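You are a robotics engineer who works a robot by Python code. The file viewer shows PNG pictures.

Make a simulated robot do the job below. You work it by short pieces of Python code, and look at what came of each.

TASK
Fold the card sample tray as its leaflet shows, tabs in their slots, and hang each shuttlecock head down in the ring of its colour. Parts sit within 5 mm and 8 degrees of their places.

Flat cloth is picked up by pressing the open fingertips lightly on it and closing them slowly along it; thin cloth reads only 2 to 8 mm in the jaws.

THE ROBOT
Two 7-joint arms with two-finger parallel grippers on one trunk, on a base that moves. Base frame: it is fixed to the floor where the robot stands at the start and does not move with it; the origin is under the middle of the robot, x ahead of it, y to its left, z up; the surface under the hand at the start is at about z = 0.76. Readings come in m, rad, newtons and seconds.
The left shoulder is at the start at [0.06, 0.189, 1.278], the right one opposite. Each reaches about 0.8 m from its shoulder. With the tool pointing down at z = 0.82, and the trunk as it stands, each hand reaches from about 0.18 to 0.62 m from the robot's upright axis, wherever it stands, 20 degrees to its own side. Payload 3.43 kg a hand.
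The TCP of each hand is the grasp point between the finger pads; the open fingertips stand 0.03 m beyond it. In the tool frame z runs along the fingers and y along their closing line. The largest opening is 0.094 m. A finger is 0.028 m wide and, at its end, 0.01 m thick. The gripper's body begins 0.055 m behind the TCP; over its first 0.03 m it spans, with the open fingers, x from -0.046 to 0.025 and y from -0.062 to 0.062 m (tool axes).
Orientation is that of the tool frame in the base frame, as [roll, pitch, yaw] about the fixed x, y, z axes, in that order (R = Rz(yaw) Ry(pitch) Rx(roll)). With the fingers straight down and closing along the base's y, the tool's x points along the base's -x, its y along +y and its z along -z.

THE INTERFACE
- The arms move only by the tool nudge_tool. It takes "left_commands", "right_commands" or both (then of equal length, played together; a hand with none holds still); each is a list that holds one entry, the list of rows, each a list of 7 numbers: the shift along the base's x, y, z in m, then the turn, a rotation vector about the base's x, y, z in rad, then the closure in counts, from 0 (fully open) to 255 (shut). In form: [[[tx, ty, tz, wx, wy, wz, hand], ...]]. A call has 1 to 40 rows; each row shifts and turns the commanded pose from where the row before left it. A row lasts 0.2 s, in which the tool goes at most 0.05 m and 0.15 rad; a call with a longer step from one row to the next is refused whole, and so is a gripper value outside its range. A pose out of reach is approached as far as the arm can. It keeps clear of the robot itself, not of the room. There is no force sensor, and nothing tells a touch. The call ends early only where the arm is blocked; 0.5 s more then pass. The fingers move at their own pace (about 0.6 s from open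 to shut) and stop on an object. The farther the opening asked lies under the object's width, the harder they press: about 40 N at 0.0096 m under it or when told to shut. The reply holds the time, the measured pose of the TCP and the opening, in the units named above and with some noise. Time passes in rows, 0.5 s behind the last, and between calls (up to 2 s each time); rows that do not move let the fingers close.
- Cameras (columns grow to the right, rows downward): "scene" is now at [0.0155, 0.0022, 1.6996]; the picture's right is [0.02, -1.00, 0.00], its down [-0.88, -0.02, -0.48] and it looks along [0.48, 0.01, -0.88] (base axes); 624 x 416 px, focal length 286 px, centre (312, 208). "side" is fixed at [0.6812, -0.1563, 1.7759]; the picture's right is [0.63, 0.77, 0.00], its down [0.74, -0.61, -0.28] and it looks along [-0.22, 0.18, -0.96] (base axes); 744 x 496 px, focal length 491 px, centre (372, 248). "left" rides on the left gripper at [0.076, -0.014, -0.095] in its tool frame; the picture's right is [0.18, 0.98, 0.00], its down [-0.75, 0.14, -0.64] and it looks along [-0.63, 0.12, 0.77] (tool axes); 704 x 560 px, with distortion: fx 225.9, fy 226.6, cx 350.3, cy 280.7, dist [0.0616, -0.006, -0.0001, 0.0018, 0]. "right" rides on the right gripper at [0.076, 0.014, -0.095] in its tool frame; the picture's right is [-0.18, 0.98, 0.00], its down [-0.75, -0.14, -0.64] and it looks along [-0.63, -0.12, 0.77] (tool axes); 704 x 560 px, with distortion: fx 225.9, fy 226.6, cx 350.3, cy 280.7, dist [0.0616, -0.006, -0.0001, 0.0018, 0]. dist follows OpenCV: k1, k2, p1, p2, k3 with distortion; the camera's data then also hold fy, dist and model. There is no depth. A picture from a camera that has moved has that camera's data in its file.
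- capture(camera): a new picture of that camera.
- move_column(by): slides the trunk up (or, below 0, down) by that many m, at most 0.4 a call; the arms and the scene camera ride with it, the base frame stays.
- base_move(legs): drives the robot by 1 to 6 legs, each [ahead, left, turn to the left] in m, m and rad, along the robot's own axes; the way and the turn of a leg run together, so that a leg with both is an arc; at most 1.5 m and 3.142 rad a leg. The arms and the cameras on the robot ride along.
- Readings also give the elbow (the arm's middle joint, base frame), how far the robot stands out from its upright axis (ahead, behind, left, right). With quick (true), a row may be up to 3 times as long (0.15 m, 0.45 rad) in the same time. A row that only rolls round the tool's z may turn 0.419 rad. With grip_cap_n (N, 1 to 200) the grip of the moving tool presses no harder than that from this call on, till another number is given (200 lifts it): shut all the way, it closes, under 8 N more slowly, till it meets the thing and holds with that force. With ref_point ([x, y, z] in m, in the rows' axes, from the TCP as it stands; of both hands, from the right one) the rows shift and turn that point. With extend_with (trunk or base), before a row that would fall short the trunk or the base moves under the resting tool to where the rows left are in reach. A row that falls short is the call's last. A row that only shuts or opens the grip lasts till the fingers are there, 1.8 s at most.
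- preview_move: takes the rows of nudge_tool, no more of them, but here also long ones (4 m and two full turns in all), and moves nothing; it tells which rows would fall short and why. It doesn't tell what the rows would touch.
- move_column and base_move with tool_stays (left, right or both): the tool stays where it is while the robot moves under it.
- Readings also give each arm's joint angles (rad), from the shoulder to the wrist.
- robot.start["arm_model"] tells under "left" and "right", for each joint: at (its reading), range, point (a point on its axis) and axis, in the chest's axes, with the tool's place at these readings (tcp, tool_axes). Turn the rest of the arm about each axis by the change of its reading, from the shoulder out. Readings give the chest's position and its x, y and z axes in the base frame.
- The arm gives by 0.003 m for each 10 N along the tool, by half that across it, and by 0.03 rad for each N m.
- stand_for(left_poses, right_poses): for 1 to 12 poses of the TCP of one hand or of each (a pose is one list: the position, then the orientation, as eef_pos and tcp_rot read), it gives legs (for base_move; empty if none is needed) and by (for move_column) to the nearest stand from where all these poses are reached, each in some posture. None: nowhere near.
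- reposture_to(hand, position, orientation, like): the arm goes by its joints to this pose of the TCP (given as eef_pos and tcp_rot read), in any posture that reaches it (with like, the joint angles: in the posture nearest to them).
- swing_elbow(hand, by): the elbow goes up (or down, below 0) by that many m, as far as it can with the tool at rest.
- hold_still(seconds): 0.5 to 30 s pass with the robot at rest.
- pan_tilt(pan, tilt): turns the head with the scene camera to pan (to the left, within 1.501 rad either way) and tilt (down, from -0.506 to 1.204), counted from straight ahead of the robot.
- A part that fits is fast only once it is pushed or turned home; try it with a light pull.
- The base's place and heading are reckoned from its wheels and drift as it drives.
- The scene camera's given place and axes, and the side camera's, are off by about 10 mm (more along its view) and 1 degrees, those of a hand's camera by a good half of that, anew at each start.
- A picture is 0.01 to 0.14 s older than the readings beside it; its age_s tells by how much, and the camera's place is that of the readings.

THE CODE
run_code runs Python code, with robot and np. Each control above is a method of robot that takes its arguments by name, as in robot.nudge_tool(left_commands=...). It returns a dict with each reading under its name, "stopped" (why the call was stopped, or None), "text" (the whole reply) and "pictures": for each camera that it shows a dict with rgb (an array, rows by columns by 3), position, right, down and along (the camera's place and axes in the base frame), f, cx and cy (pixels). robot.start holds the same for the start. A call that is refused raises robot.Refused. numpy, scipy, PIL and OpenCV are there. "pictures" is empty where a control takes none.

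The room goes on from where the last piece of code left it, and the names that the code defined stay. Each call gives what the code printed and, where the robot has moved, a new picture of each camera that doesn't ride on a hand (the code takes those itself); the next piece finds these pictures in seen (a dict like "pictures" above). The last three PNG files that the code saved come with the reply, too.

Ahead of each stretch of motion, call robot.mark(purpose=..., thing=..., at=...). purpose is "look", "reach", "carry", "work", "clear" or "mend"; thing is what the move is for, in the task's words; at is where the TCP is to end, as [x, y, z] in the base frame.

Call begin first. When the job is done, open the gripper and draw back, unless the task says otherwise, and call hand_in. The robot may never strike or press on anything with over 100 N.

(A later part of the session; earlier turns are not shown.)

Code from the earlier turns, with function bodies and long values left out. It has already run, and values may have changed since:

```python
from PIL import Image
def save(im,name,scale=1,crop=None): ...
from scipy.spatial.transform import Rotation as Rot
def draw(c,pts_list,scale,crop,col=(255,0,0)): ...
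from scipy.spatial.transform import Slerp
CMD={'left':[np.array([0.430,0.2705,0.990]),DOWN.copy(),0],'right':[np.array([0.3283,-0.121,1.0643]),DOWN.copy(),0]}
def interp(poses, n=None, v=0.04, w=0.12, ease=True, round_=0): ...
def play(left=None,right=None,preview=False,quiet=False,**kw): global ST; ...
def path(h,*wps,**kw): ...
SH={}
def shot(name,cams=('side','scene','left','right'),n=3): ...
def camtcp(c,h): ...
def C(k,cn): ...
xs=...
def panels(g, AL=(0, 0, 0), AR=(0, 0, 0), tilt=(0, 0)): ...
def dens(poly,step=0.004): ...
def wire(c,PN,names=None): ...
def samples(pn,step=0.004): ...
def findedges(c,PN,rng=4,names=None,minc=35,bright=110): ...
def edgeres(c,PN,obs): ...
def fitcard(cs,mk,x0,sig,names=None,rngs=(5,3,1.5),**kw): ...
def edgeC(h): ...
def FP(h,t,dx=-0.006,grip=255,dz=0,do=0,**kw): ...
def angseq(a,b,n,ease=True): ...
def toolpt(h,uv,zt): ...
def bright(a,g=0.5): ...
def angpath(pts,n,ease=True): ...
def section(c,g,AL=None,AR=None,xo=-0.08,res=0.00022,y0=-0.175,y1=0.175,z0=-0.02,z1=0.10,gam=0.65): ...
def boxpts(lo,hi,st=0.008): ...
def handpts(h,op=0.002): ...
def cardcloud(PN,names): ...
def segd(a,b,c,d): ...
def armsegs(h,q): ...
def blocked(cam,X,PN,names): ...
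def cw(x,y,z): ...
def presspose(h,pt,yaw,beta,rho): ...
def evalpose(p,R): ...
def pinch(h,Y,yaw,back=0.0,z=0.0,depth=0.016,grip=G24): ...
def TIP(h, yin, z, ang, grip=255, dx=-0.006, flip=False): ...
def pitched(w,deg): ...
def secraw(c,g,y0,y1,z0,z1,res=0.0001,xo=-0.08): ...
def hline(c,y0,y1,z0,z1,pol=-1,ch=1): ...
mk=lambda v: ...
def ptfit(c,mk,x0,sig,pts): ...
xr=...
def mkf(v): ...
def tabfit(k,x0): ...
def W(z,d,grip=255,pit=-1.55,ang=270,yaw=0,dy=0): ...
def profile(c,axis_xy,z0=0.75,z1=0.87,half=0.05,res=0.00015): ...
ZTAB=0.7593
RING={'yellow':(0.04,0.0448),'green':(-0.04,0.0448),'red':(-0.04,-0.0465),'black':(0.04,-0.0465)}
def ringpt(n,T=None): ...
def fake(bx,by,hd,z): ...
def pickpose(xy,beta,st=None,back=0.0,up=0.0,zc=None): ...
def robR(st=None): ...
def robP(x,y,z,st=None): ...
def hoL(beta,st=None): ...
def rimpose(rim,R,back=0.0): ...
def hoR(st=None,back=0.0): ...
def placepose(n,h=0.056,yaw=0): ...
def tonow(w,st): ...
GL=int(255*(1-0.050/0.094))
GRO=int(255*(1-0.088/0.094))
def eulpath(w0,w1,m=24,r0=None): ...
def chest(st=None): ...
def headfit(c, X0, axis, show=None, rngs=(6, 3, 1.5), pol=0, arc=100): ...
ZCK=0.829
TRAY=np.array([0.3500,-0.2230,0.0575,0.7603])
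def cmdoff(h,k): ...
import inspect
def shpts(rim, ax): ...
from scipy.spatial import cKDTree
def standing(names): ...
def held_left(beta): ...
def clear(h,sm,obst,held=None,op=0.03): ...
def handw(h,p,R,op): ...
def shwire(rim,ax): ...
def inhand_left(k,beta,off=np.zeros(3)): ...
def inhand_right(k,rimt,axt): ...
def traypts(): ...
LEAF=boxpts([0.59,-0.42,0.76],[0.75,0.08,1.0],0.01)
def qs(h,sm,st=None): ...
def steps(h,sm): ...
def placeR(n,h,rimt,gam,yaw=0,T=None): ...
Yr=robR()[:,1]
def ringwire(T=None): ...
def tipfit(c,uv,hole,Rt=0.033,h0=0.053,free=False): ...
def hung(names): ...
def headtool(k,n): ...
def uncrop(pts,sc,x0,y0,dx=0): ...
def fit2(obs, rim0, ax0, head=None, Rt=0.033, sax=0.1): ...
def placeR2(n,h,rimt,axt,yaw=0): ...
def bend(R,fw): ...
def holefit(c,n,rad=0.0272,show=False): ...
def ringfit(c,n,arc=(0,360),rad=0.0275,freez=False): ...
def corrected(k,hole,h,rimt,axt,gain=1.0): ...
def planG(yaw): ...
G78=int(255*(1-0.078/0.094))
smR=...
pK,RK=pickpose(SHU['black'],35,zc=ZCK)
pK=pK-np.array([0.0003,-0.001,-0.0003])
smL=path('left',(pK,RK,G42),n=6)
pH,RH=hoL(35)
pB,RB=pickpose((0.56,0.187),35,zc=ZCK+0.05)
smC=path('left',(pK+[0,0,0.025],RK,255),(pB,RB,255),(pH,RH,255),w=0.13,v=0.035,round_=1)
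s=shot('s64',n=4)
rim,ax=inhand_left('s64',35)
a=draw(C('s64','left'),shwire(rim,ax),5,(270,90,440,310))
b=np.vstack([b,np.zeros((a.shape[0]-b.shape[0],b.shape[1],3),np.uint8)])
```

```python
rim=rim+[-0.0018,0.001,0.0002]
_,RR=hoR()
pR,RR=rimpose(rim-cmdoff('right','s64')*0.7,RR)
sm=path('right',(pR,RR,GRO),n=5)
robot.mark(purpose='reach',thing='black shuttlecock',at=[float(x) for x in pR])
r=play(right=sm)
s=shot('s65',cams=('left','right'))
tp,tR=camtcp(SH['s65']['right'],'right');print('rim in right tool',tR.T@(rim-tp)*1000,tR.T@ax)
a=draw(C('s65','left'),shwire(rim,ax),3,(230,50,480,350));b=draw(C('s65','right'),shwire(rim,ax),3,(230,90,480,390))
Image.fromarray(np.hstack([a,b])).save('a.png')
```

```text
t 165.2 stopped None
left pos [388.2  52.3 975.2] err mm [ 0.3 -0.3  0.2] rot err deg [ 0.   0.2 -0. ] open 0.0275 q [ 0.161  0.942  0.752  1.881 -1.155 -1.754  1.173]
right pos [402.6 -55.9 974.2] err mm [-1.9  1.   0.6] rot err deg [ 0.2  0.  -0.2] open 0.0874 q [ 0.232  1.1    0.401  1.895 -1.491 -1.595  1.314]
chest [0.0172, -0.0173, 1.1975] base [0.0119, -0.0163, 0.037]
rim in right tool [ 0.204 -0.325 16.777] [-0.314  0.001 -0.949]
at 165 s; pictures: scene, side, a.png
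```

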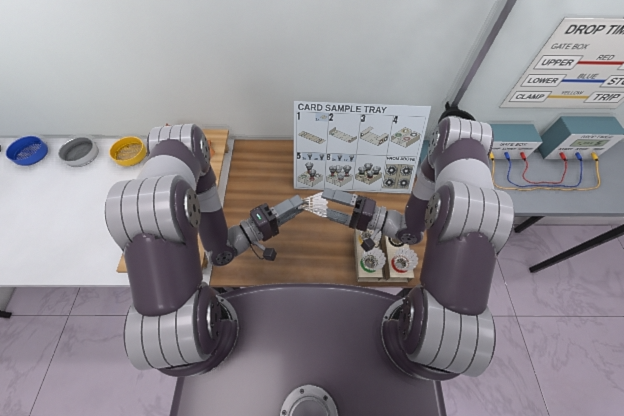

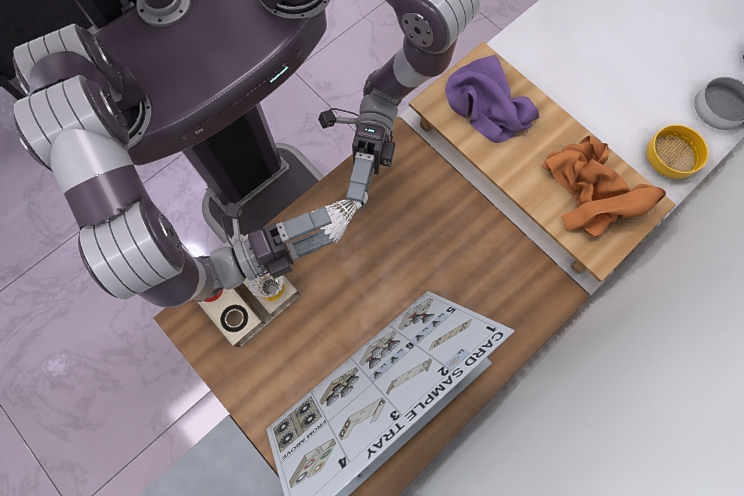

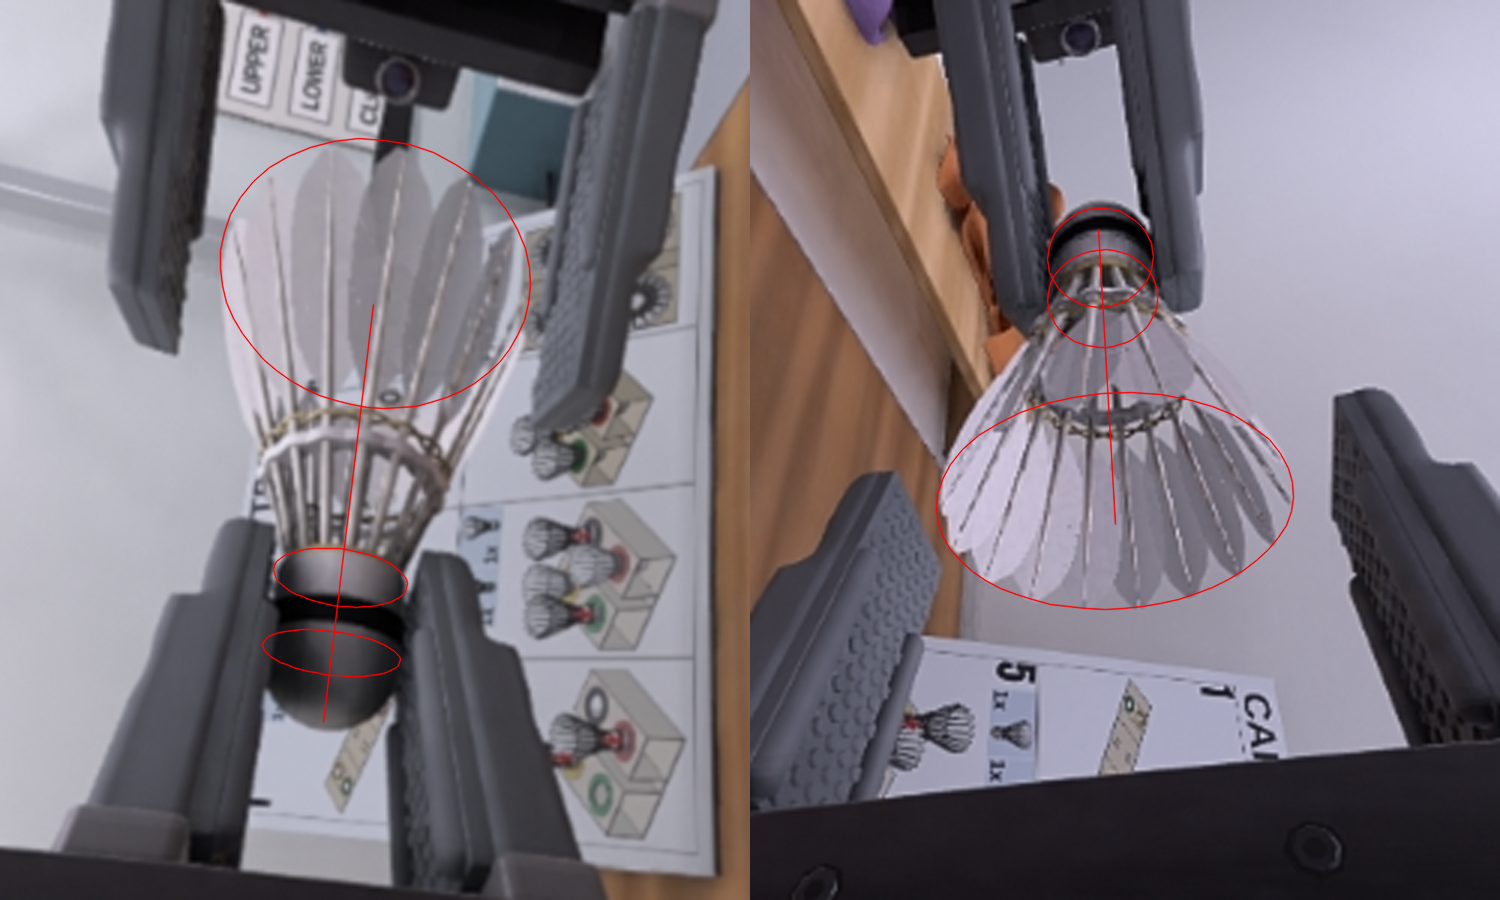

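```python
r=play(right=[(pR,RR,255)],grip_cap_n=4)
if 0.064<r['right_opening']<0.072:
    robot.mark(purpose='clear',thing='black shuttlecock',at=[float(x) for x in pH])
    r=play(left=[(pH,RH,GL)])
s=shot('s66',cams=('left','right'),n=4)
RIMT=np.array([0.0003,0.0,0.0168]);AXT=np.array([-0.33,0,-0.944])
rim,ax=inhand_right('s66',RIMT,AXT)
a=draw(C('s66','left'),shwire(rim,ax),5,(270,80,440,320));b=draw(C('s66','right'),shwire(rim,ax),7,(280,145,425,315))
b=np.vstack([b,np.zeros((a.shape[0]-b.shape[0],b.shape[1],3),np.uint8)])
Image.fromarray(np.hstack([a,b])).save('a.png')
XL,n_,e=headfit(C('s66','left'),rim-ax*0.083,ax,arc=95,rngs=(5,2,1.5));tp,tR=camtcp(SH['s66']['right'],'right');print(XL,n_,e,tR.T@(XL-tp)*1000,(RIMT-AXT*0.083)*1000)
```

```text
t 167.3 stopped None
left pos [388.2  52.3 975.3] err mm [ 0.3 -0.3  0.3] rot err deg [ 0.  0. -0.] open 0.0275 q [ 0.161  0.942  0.752  1.881 -1.157 -1.756  1.173]
right pos [402.6 -56.4 974.4] err mm [-1.9  0.5  0.8] rot err deg [ 0.2  0.1 -0.1] open 0.0681 q [ 0.234  1.098  0.401  1.897 -1.491 -1.593  1.318]
chest [0.0171, -0.0173, 1.1975] base [0.0119, -0.0163, 0.037]
t 168.7 stopped None
left pos [387.6  50.  974.5] err mm [-0.3 -2.6 -0.5] rot err deg [ 0.   0.2 -0. ] open 0.0501 q [ 0.155  0.944  0.756  1.881 -1.152 -1.759  1.169]
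right pos [403.7 -57.6 973.9] err mm [-0.8 -0.7  0.3] rot err deg [ 0.3 -0.  -0.3] open 0.0682 q [ 0.234  1.098  0.401  1.895 -1.492 -1.595  1.316]
chest [0.0172, -0.0173, 1.1975] base [0.0119, -0.0163, 0.037]
[0.403 0.044 0.975] 39 0.08247305692524967 [27.49   0.773 98.362] [27.69   0.    95.152]
at 169 s; pictures: scene, side, a.png
```

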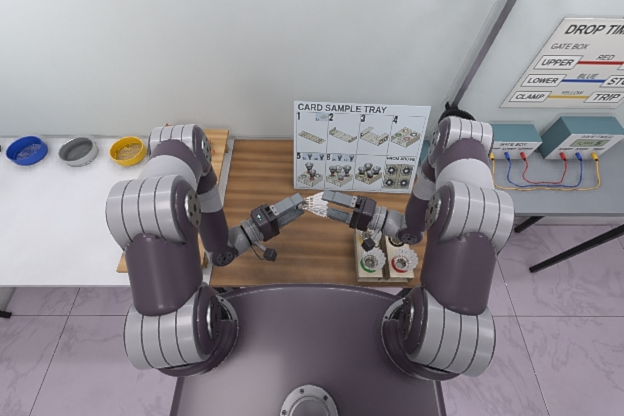

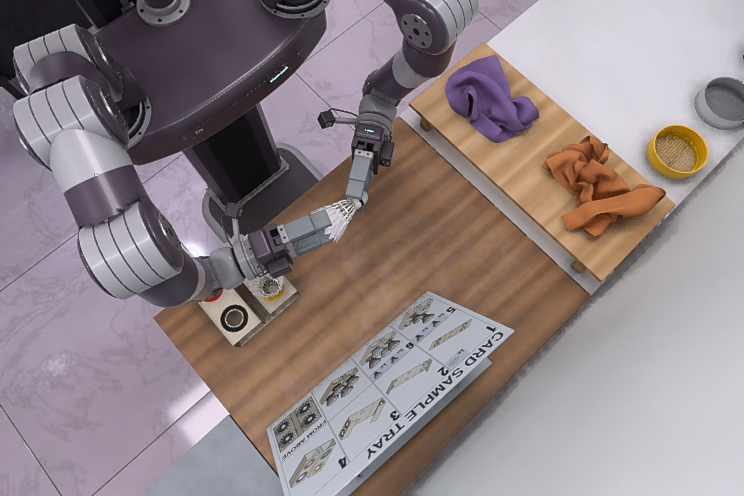

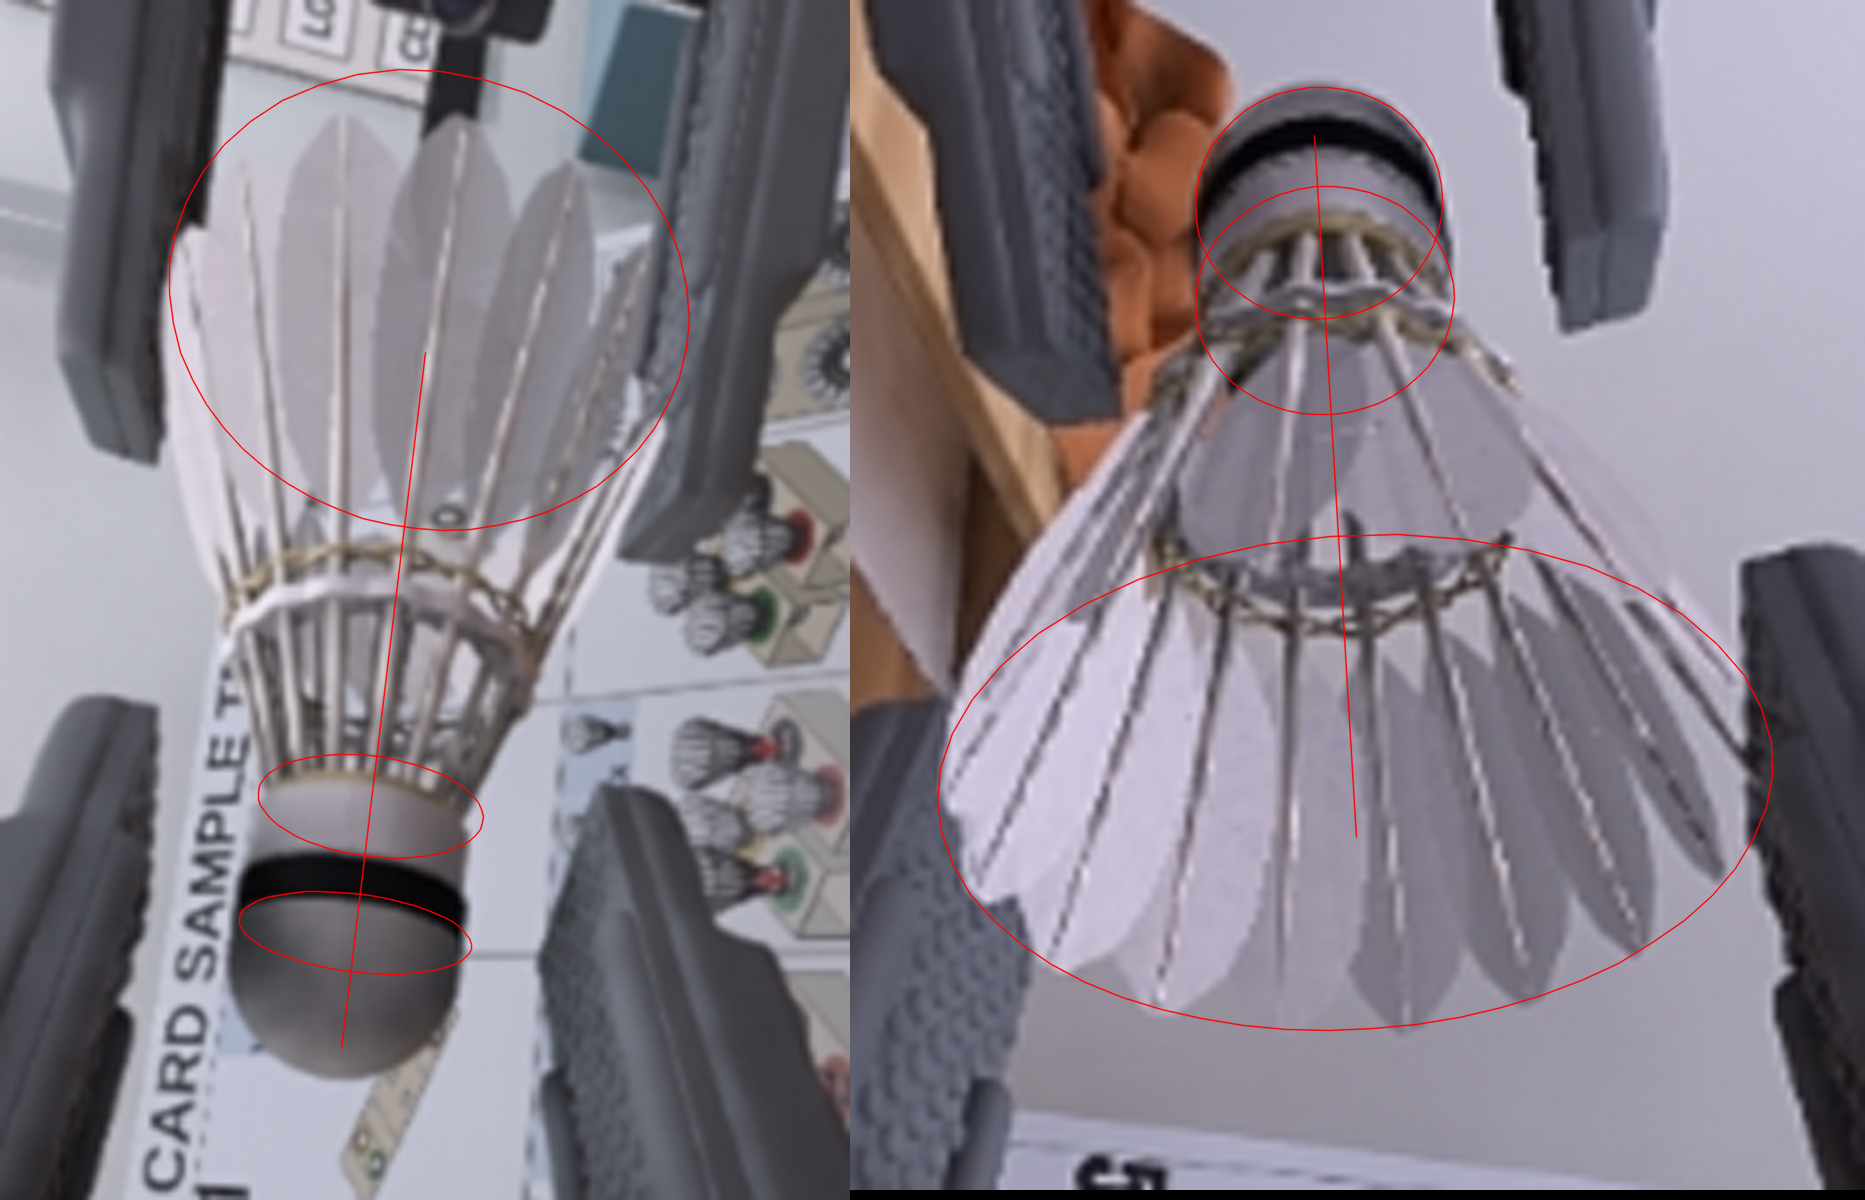

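```python
RIMT=np.array([0.0002,0,0.0175]);AXT=np.array([-0.33,0,-0.944]);AXT/=np.linalg.norm(AXT);HR=shpts(RIMT,AXT)
pP,RP=placeR2('black',0.115,RIMT,AXT,yaw=0.68);pP=pP+[0.0005,0.0015,0];print(pP)
SLR=Slerp([0,1],Rot.from_matrix([RR,RP]))
smR=path('right',(pR-Yr*0.02,RR,255),(np.array([0.392,-0.215,1.003]),SLR(0.55).as_matrix(),255),(pP+[0,0.002,0.04],SLR(0.95).as_matrix(),255),(pP,RP,255),n=19,round_=1)
print(steps('right',smR));print(qs('right',smR)[::2])
print('R vs tray',clear('right',smR,np.vstack([traypts(),hung(['yellow','red','green'])]),HR,op=0.068))
pZ,RZ=pickpose((0.43,0.19),30,zc=0.96)
smL=path('left',(pH+Yr*0.03,RH,GL),(pZ,RZ,0),n=19,round_=1)
print(pZ,steps('left',smL));print(qs('left',smL)[::3])
print('held vs left',[round(cKDTree(handw('left',a[0],a[1],0.05)).query(HR@b[1].T+b[0])[0].min()*1000) for a,b in zip(smL[:8],smR)])
dn=[(pP-[0,0,d],RP,255) for d in (0.02,0.04,0.06,0.04,0.02)];print(clear('right',dn,hung(['yellow','red','green']),op=0.078),clear('right',dn,hung(['yellow','red','green']),HR,op=0.068))
play(left=smL,right=smR+dn,preview=True)
```

```text
[ 0.389 -0.269  0.943]
(np.float64(0.017), np.float64(0.103))
[[ 0.28  1.11  0.39  1.87 -1.53 -1.58  1.34]
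 [ 0.37  1.02  0.37  1.91 -1.66 -1.44  1.32]
 [ 0.45  0.91  0.34  1.96 -1.78 -1.28  1.31]
 [ 0.5   0.8   0.3   2.   -1.89 -1.14  1.3 ]
 [ 0.54  0.7   0.27  2.03 -1.99 -1.01  1.28]
 [ 0.55  0.62  0.25  2.07 -2.07 -0.87  1.24]
 [ 0.53  0.55  0.27  2.1  -2.08 -0.71  1.15]
 [ 0.51  0.48  0.31  2.14 -2.03 -0.54  1.01]
 [ 0.47  0.38  0.46  2.1  -1.85 -0.37  0.75]
 [ 0.45  0.3   0.75  1.93 -1.62 -0.3   0.49]]
R vs tray [55. 59. 65. 66. 67. 71. 74. 74. 61. 56. 48. 44. 37. 23. 19. 30. 34. 33. 18.]
[0.415 0.189 0.986] (np.float64(0.014), np.float64(0.097))
[[ 0.23  0.95  0.75  1.86 -1.22 -1.72  1.18]
 [ 0.35  0.82  0.72  1.95 -1.27 -1.49  1.13]
 [ 0.35  0.64  0.67  2.07 -1.19 -1.23  1.05]
 [ 0.3   0.48  0.64  2.15 -1.05 -0.98  0.95]
 [ 0.21  0.35  0.62  2.18 -0.85 -0.72  0.79]
 [ 0.09  0.23  0.67  2.15 -0.48 -0.48  0.46]
 [ 0.01  0.19  0.7   2.12 -0.   -0.39  0.  ]]
held vs left [13, 29, 52, 76, 100, 124, 147, 172]
[34. 20. 14. 20. 34.] [25. 19. 14. 19. 25.]
PREVIEW 24 every row is in reach
at 169 s; pictures: scene, side
```

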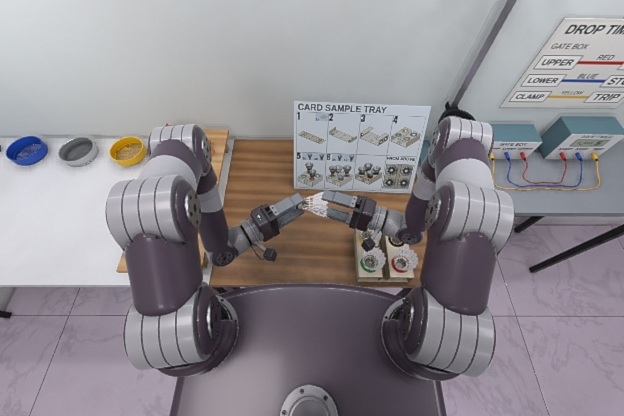

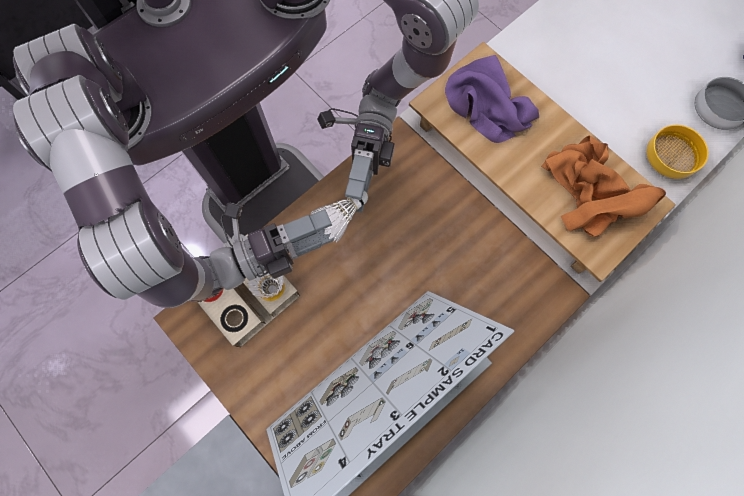

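```python
smR=path('right',(pR-Yr*0.02,RR,255),(np.array([0.392,-0.225,1.008]),SLR(0.55).as_matrix(),255),(pP+[0,0.0,0.052],SLR(0.96).as_matrix(),255),(pP,RP,255),n=20,round_=1)
cl=clear('right',smR,np.vstack([traypts(),hung(['yellow','red','green'])]),HR,op=0.068);print(cl,steps('right',smR))
smL=path('left',(pH+Yr*0.03,RH,GL),(pH+Yr*0.08+[0,0,0.01],RH,0),n=7)
assert cl[:-1].min()>24
robot.mark(purpose='carry',thing='black shuttlecock',at=[float(x) for x in pP])
r=play(left=smL,right=smR)
s=shot('s67')
c=C('s67','right')
rim,ax=inhand_right('s67',RIMT,AXT);HOLE,rr,k,e=ringfit(c,'black',(100,340));print((HOLE-ringpt('black'))*1000,rr,k,e)
print((rim-HOLE)*1000,(rim-ax*0.083-HOLE)*1000,ax,cmdoff('right','s67')*1000)
b=draw(c,shwire(rim,ax)+ringwire(),3,(180,20,680,330))
Image.fromarray(b).save('a.png')
```

```text
[55. 59. 65. 67. 68. 73. 77. 76. 65. 61. 56. 53. 45. 34. 29. 33. 42. 35. 33. 18.] (np.float64(0.02), np.float64(0.1))
t 173.2 stopped None
left pos [385.1 129.2 985.6] err mm [ 0.6 -3.4  0.6] rot err deg [ 0.1 -0.2  0.3] open 0.0941 q [ 0.511  0.908  0.709  1.866 -1.471 -1.607  1.229]
right pos [ 386.7 -269.5  943.2] err mm [-2.3 -0.1  0.3] rot err deg [-0.   0.2  0.1] open 0.0682 q [ 0.459  0.321  0.703  1.967 -1.609 -0.305  0.476]
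chest [0.0171, -0.0177, 1.1961] base [0.0119, -0.0163, 0.037]
[1.038 0.305 0.   ] 0.027248634586523546 60 0.06278744386049341
[  0.277  -0.323 114.924] [ 0.001 -0.315 31.924] [ 0.003 -0.     1.   ] [ 0.882 -1.532 -0.063]
at 173 s; pictures: scene, side, a.png
```

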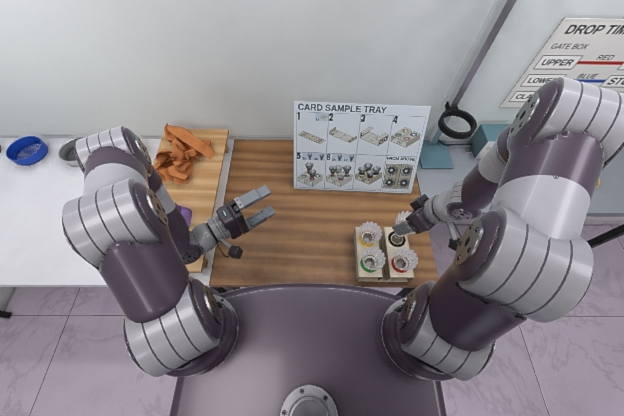

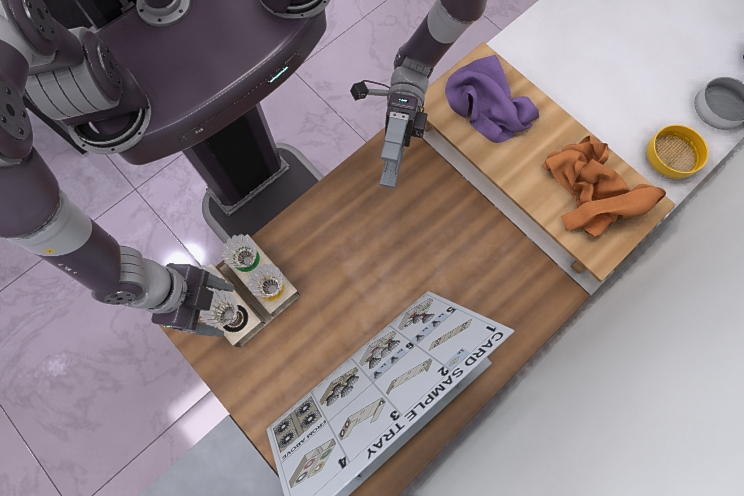

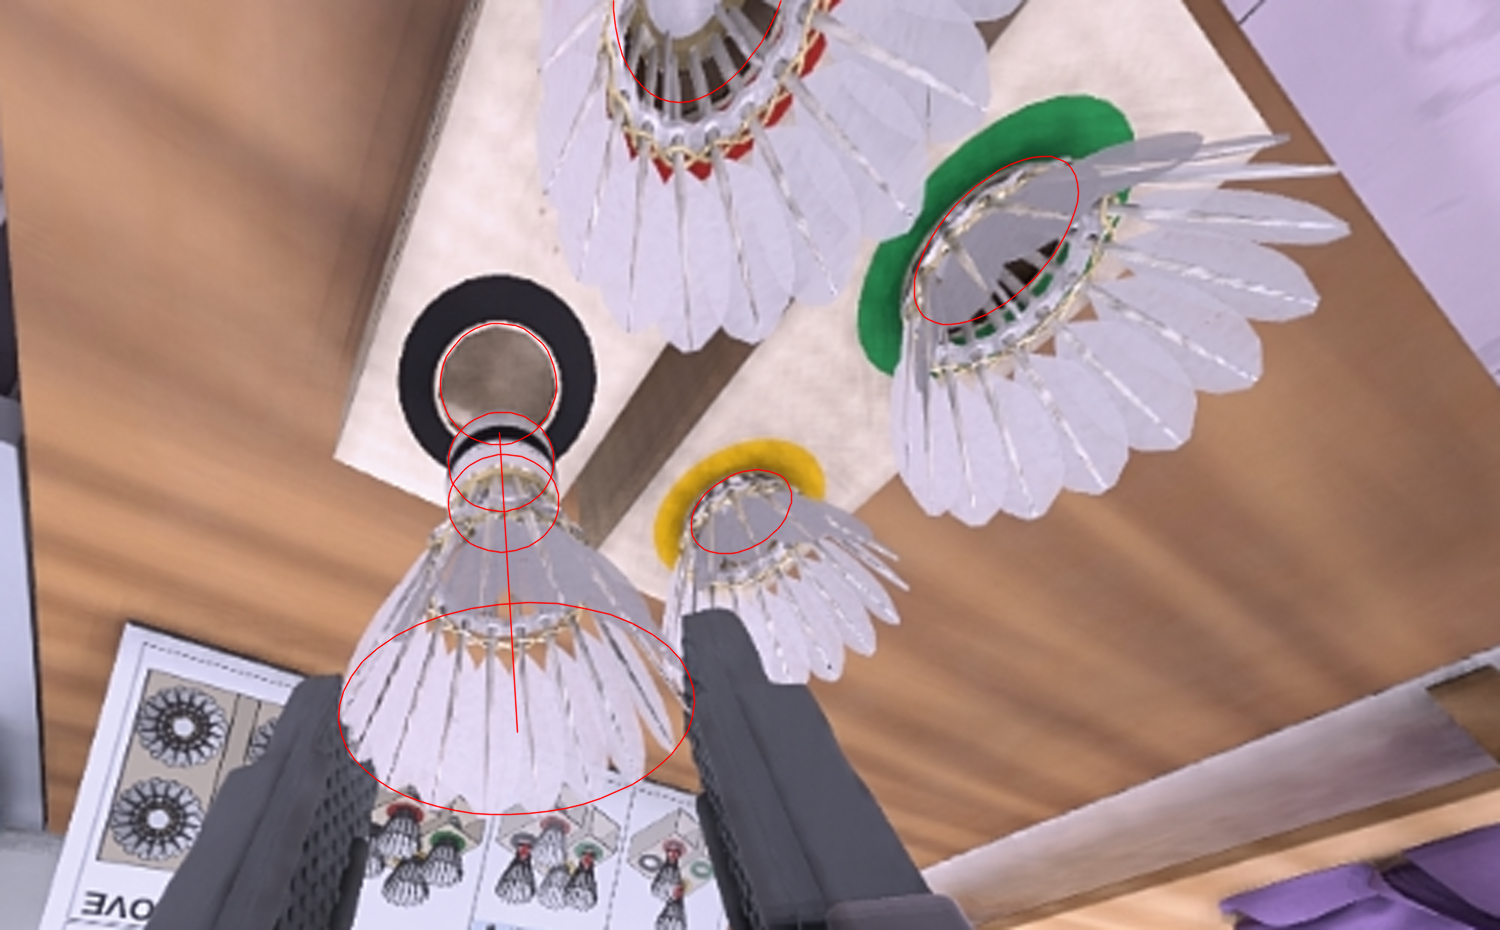

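```python
p3=pP+[0.0002,0.0003,-0.0595]
sm=path('right',(p3,RP,255),n=8)
robot.mark(purpose='carry',thing='black shuttlecock',at=[float(x) for x in p3])
r=play(right=sm)
s=shot('s68',cams=('right','side'))
c=C('s68','right')
rim,ax=inhand_right('s68',RIMT,AXT);H2,rr,k,e=ringfit(c,'black',(150,300));print((H2-ringpt('black'))*1000,rr,k,e)
print((rim-H2)*1000,(rim-ax*0.055-H2)*1000,ax,cmdoff('right','s68')*1000)
Image.fromarray(draw(c,shwire(rim,ax),4,(250,100,580,330))).save('a.png')
```

```text
t 175.2 stopped None
left pos [385.  129.3 985.5] err mm [ 0.5 -3.3  0.5] rot err deg [ 0.1 -0.2  0.3] open 0.0941 q [ 0.511  0.908  0.709  1.866 -1.473 -1.607  1.229]
right pos [ 387.6 -271.6  881.7] err mm [-1.6 -2.5 -1.7] rot err deg [-0.   0.2 -0. ] open 0.0682 q [ 0.461  0.379  0.974  1.705 -1.401 -0.311  0.258]
chest [0.017, -0.0176, 1.1961] base [0.0119, -0.0163, 0.037]
[-1.166  0.878  0.   ] 0.027017820413625278 52 0.015104594500591276
[-0.503 -0.455 54.373] [-0.728 -0.345 -0.626] [ 0.004 -0.002  1.   ] [-2.294 -1.418 -1.118]
at 175 s; pictures: scene, side, a.png
```

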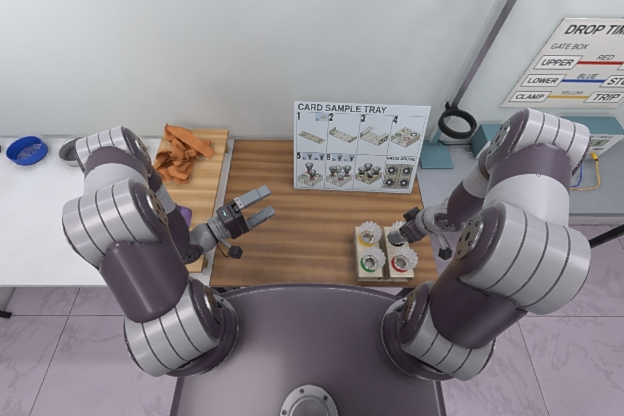

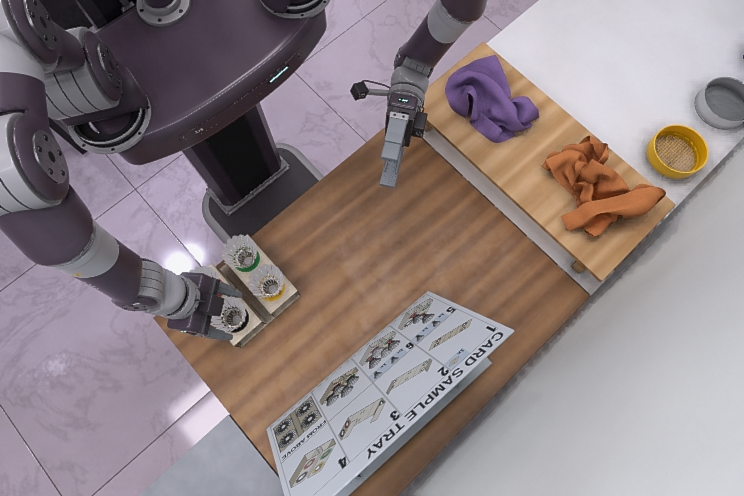

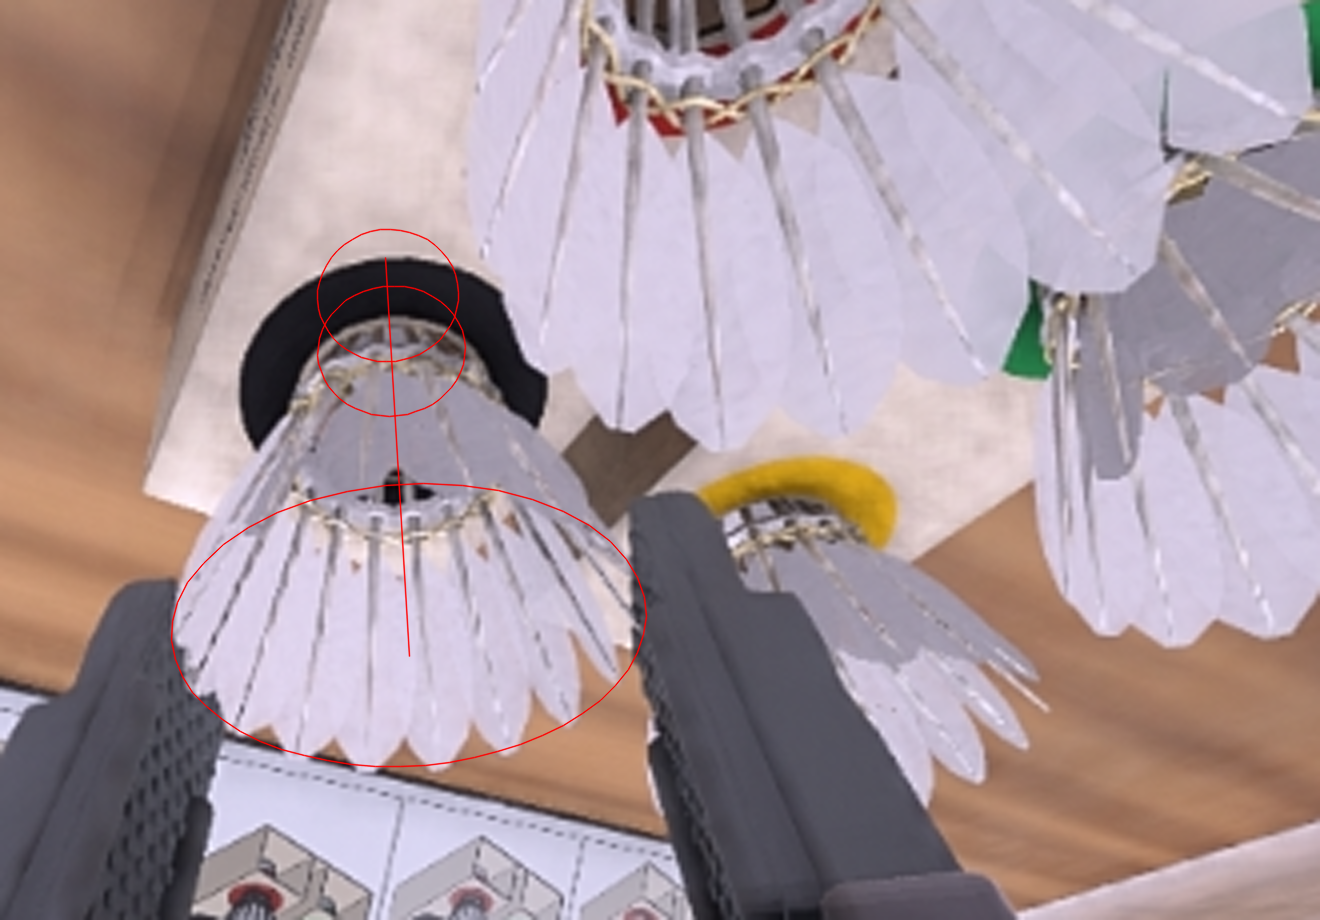

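```python
pZ=np.array([0.355,-0.355,1.0])
sm=[(p3,RP,G78)]+interp([(p3,RP,G78),(p3+[0,0,0.045],RP,G78),(pZ,RP,0)],v=0.028,round_=1)
print(steps('right',sm),clear('right',sm,hung(['yellow','red','green','black']),op=0.08),[round(x[2]) for x in sm])
robot.mark(purpose='clear',thing='black shuttlecock',at=[float(x) for x in pZ])
r=play(right=sm)
s=shot('s69',n=5)
save(s['right']['rgb'],'a.png',2);save(s['side']['rgb'],'b.png',7,(170,215,320,355));save(s['left']['rgb'],'c.png',2)
```

```text
(np.float64(0.026), np.float64(0.0)) [  6.   5.  18.  37.  54.  70.  85.  96. 104.] [43, 43, 43, 39, 30, 20, 11, 3, 0]
t 177.6 stopped None
left pos [385.2 129.  985.5] err mm [ 0.7 -3.6  0.5] rot err deg [ 0.1 -0.2  0.3] open 0.0941 q [ 0.51   0.908  0.707  1.864 -1.471 -1.607  1.23 ]
right pos [ 353.9 -357.   998.5] err mm [-1.1 -2.  -1.5] rot err deg [-0.1 -0.   0.1] open 0.0932 q [ 0.777  0.403  0.278  2.185 -2.169 -0.408  0.744]
chest [0.0167, -0.0179, 1.1961] base [0.0119, -0.0163, 0.037]
at 178 s; pictures: scene, side, a.png, b.png, c.png
```

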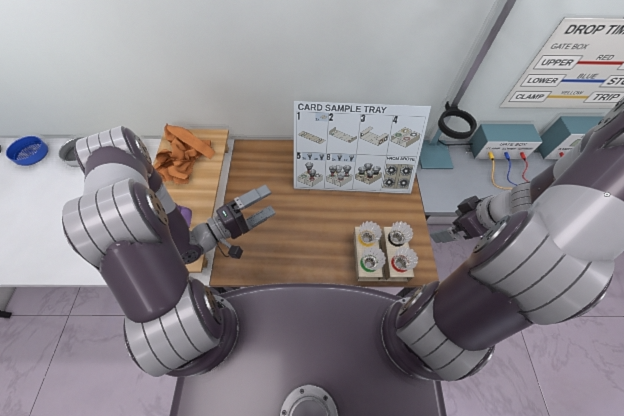

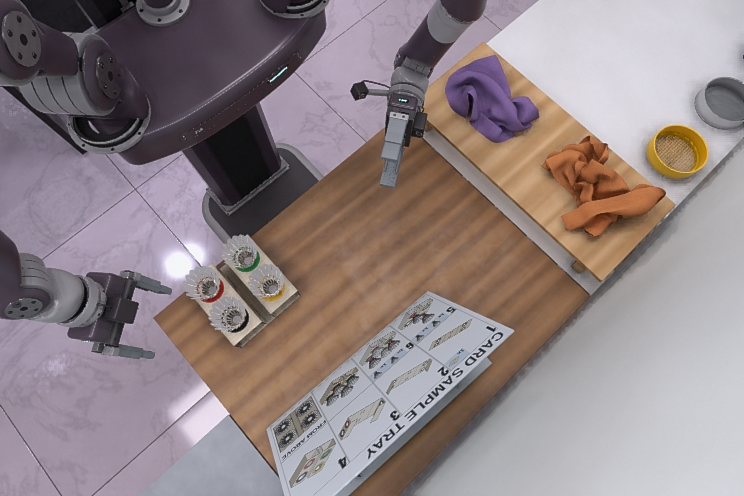

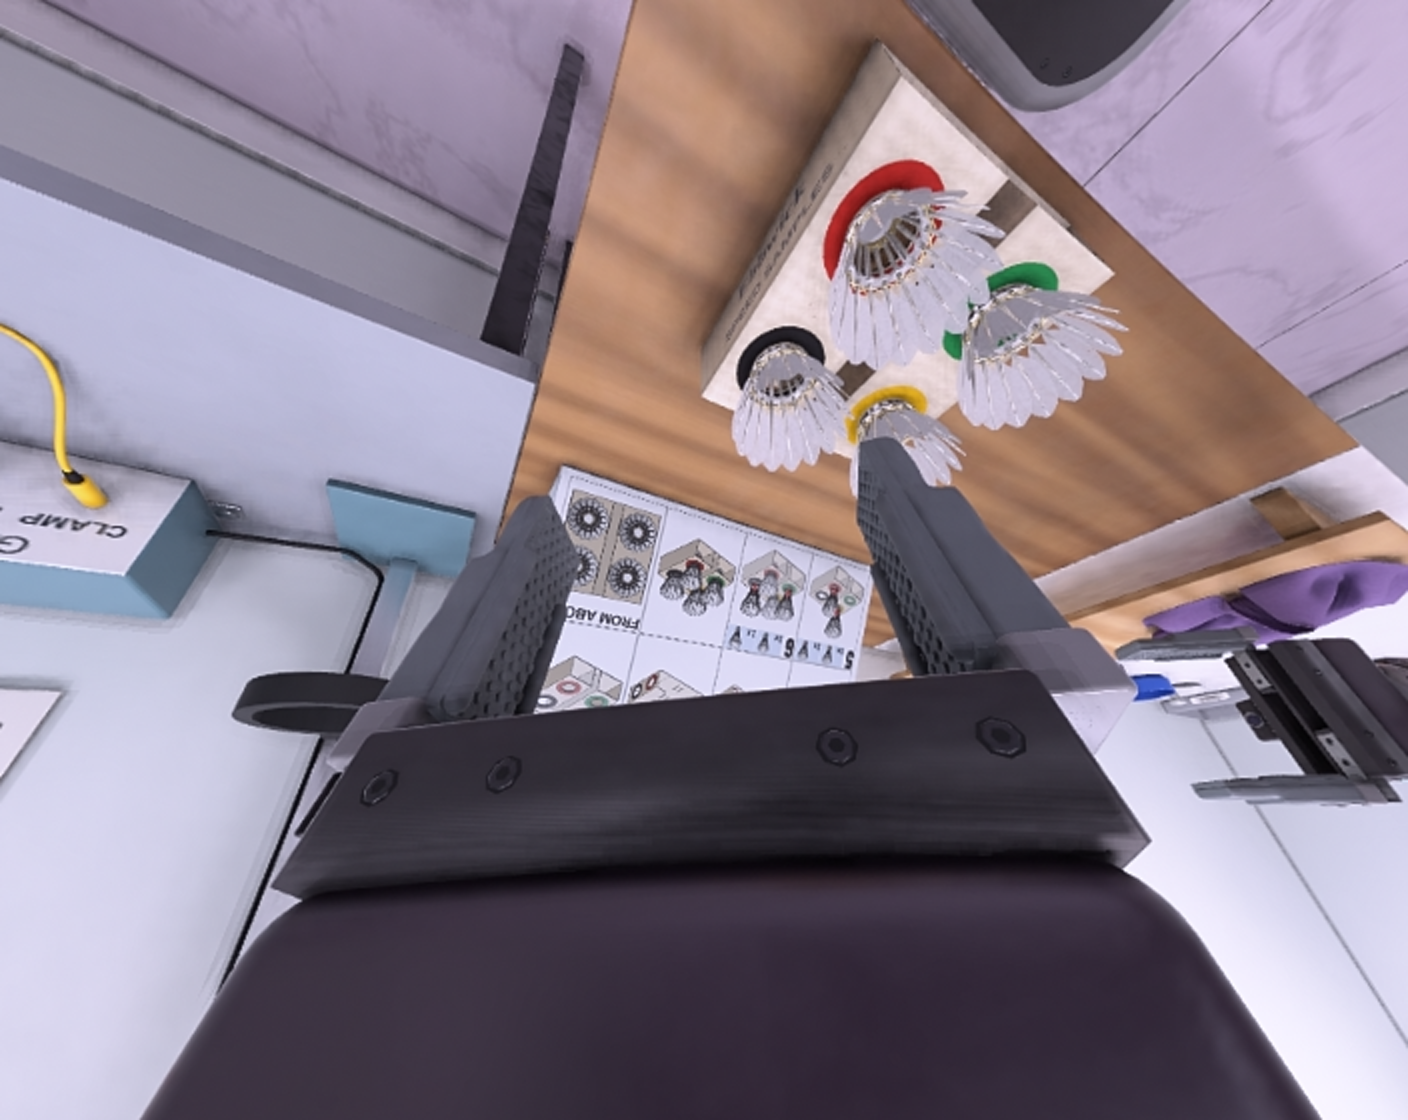

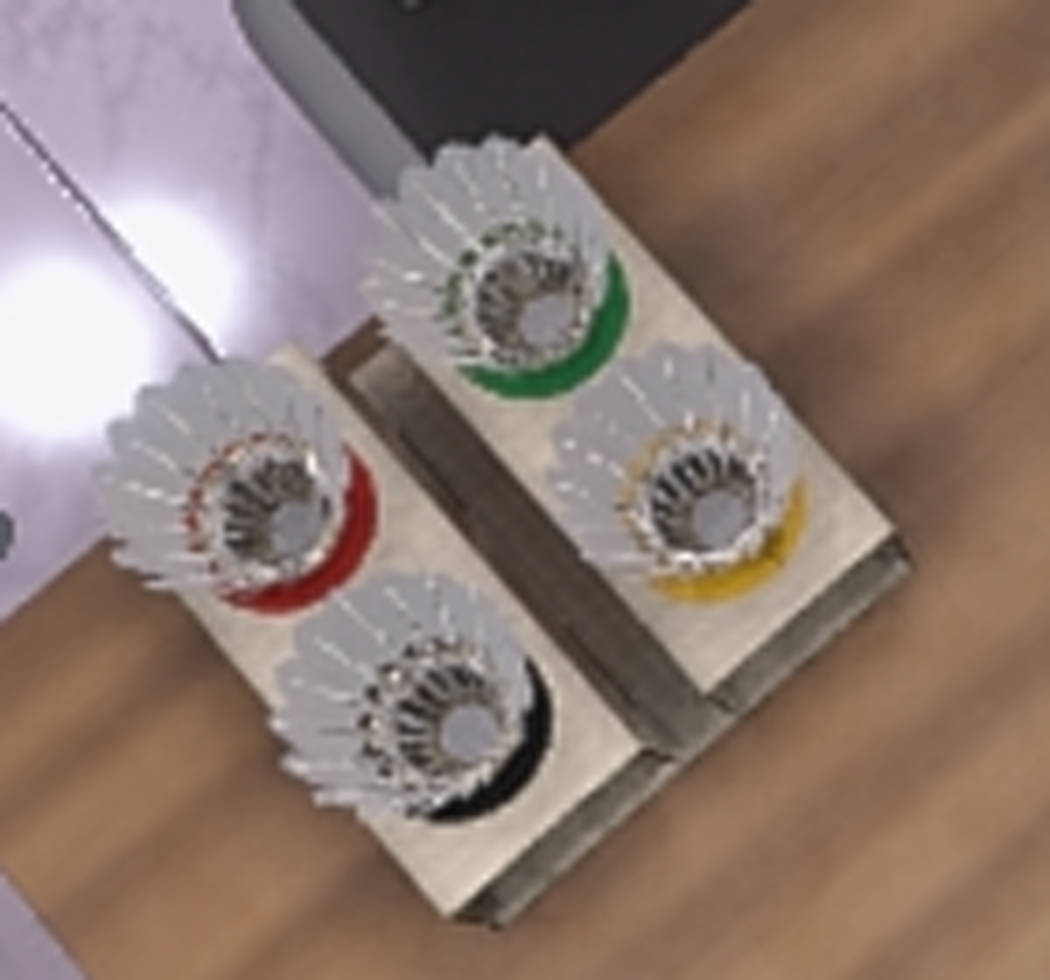

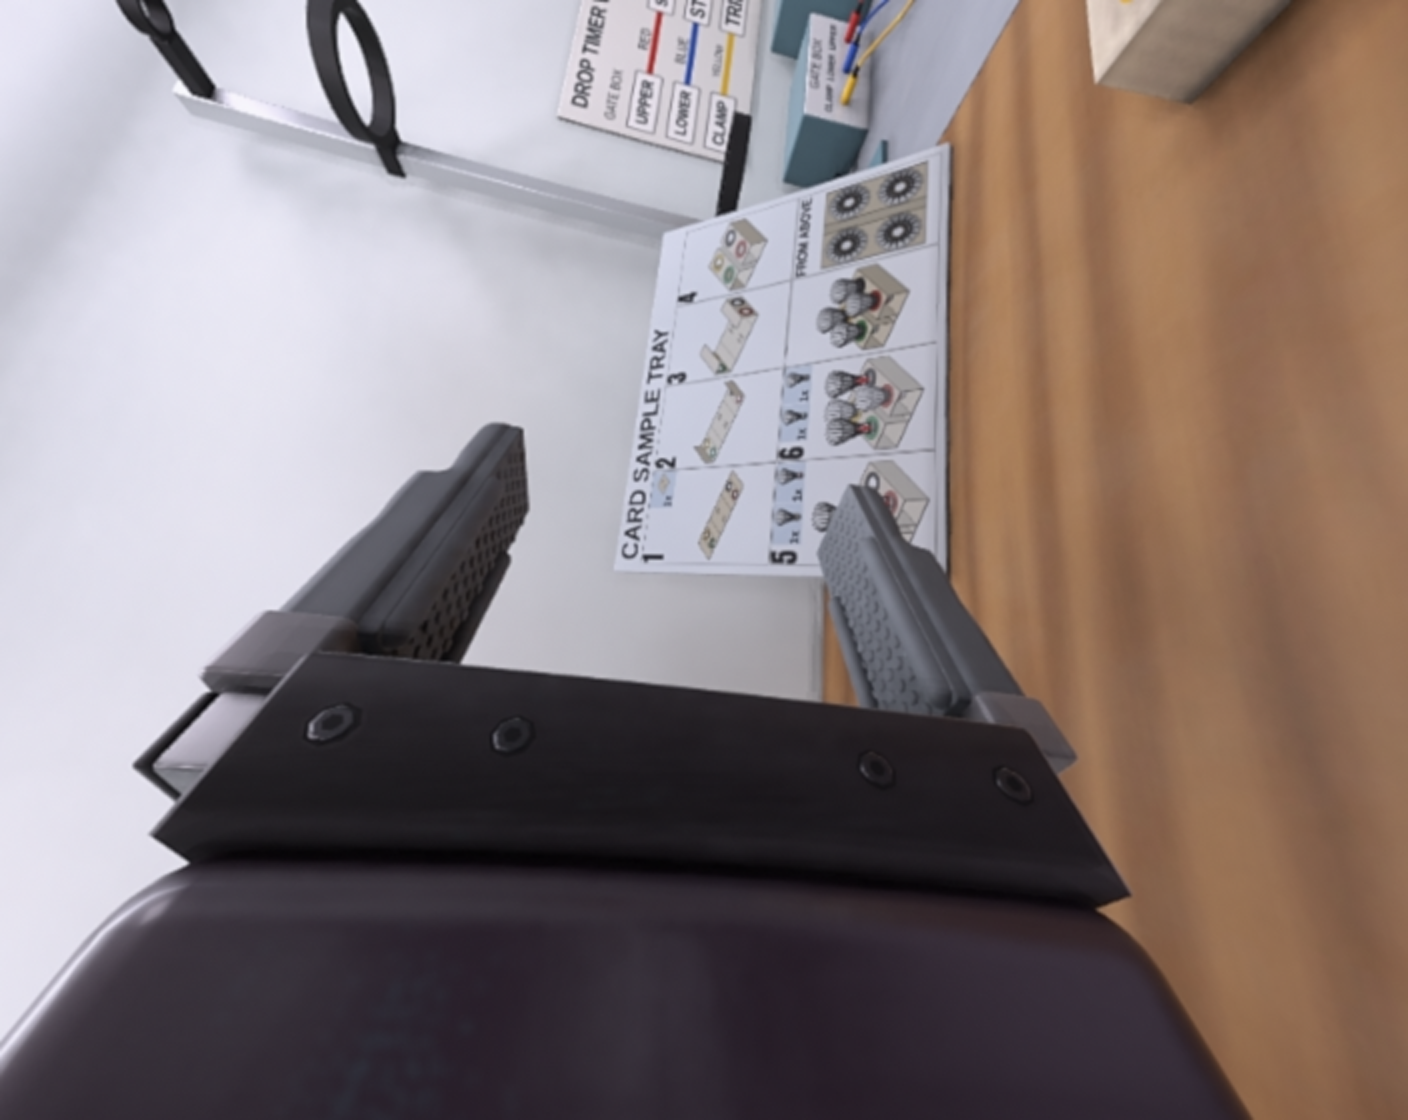

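```python
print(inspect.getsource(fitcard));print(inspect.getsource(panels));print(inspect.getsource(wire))
t=np.linspace(0,2*np.pi,49)
def circ(X,r_): return X+np.c_[r_*np.cos(t),r_*np.sin(t),0*t]
PN=panels([*TRAY[:3],0.7603],(89,91,89),(87,93,87))
W=[circ(ringpt(n)+[0,0,0.054],0.0337) for n in RING]+[circ(ringpt(n),0.0273) for n in RING]
c=C('s69','right')
Image.fromarray(draw(c,W+wire(PN),6,(340,10,580,255))).save('a.png')
Image.fromarray(draw(c,[],6,(340,10,580,255))).save('b.png')
```

```text
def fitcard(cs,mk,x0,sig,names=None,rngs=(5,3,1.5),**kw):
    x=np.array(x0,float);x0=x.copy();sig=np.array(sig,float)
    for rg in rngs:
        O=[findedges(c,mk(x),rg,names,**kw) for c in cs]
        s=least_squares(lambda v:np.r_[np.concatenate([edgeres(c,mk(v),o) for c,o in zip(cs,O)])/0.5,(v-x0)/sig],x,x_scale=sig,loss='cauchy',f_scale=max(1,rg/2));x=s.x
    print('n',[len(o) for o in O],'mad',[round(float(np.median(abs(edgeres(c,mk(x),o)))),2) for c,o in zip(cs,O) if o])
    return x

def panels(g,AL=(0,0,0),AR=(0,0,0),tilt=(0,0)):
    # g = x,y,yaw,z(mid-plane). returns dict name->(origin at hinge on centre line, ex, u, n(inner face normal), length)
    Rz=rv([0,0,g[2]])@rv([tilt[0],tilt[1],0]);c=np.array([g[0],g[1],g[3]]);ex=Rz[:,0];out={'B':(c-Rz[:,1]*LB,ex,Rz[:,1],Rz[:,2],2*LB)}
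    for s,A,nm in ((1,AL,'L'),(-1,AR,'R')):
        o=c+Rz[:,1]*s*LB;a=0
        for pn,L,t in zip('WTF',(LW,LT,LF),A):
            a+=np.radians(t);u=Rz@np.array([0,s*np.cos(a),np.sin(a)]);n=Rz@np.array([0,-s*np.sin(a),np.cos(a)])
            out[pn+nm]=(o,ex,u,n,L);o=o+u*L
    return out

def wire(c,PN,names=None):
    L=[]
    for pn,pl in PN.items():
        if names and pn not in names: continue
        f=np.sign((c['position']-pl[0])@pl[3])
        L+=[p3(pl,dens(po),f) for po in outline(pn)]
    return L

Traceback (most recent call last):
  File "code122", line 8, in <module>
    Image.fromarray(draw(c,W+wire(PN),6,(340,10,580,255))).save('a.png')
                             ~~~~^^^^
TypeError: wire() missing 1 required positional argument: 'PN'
at 178 s; pictures: none, as the robot has not moved
```

```python
cs=[C('s69',k) for k in ('right','side','scene')]
mk=lambda v:panels([*v[:3],0.7603],(v[3],180-v[3],v[3]),(v[4],180-v[4],v[4]))
for c,nm in zip(cs,('right','side','scene')):
    x=fitcard([c],mk,[*TRAY[:3],89,87],[.003,.003,.02,3,3],names=['TL','TR','B','WR'] if nm=='right' else ['TL','TR','B'],minc=25,rngs=(3,2,1.5));print(nm,np.round(x,4))
    if nm=='right': xr=x
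    if nm=='side': xs=x
PN=mk(xr);c=cs[0];Tr=[*xr[:3],0.7603]
W=[circ(ringpt(n,Tr)+[0,0,0.054],0.0337) for n in RING]
Image.fromarray(draw(c,W+wire(c,PN,['TL','TR','WR']),6,(340,10,580,255))).save('a.png')
Image.fromarray(draw(c,[],6,(340,10,580,255))).save('b.png')
Ts=[*xs[:3],0.7603]
Image.fromarray(draw(cs[1],[circ(ringpt(n,Ts)+[0,0,0.054],0.0337) for n in RING]+[circ(ringpt(n,Ts)+[0,0,-0.014],0.0105) for n in RING]+wire(cs[1],mk(xs),['TL','TR']),9,(175,225,310,355))).save('c.png')
```

```text
Traceback (most recent call last):
  File "code123", line 5, in <module>
    x=fitcard([c],mk,[*TRAY[:3],89,87],[.003,.003,.02,3,3],names=['TL','TR','B','WR'] if nm=='right' else ['TL','TR','B'],minc=25,rngs=(3,2,1.5));print(nm,np.round(x,4))
  File "code26", line 70, in fitcard
    O=[findedges(c,mk(x),rg,names,**kw) for c in cs]
       ~~~~~~~~~^^^^^^^^^^^^^^^^^^^^^^^
  File "code26", line 54, in findedges
    uv=proj(c,p3(pl,q,f));ut=proj(c,p3(pl,q+t*0.001,f))-uv;un=proj(c,p3(pl,q+n*0.001,f))-uv
              ~~^^^^^^^^
TypeError: 'numpy.ndarray' object is not callable
at 178 s; pictures: none, as the robot has not moved
```

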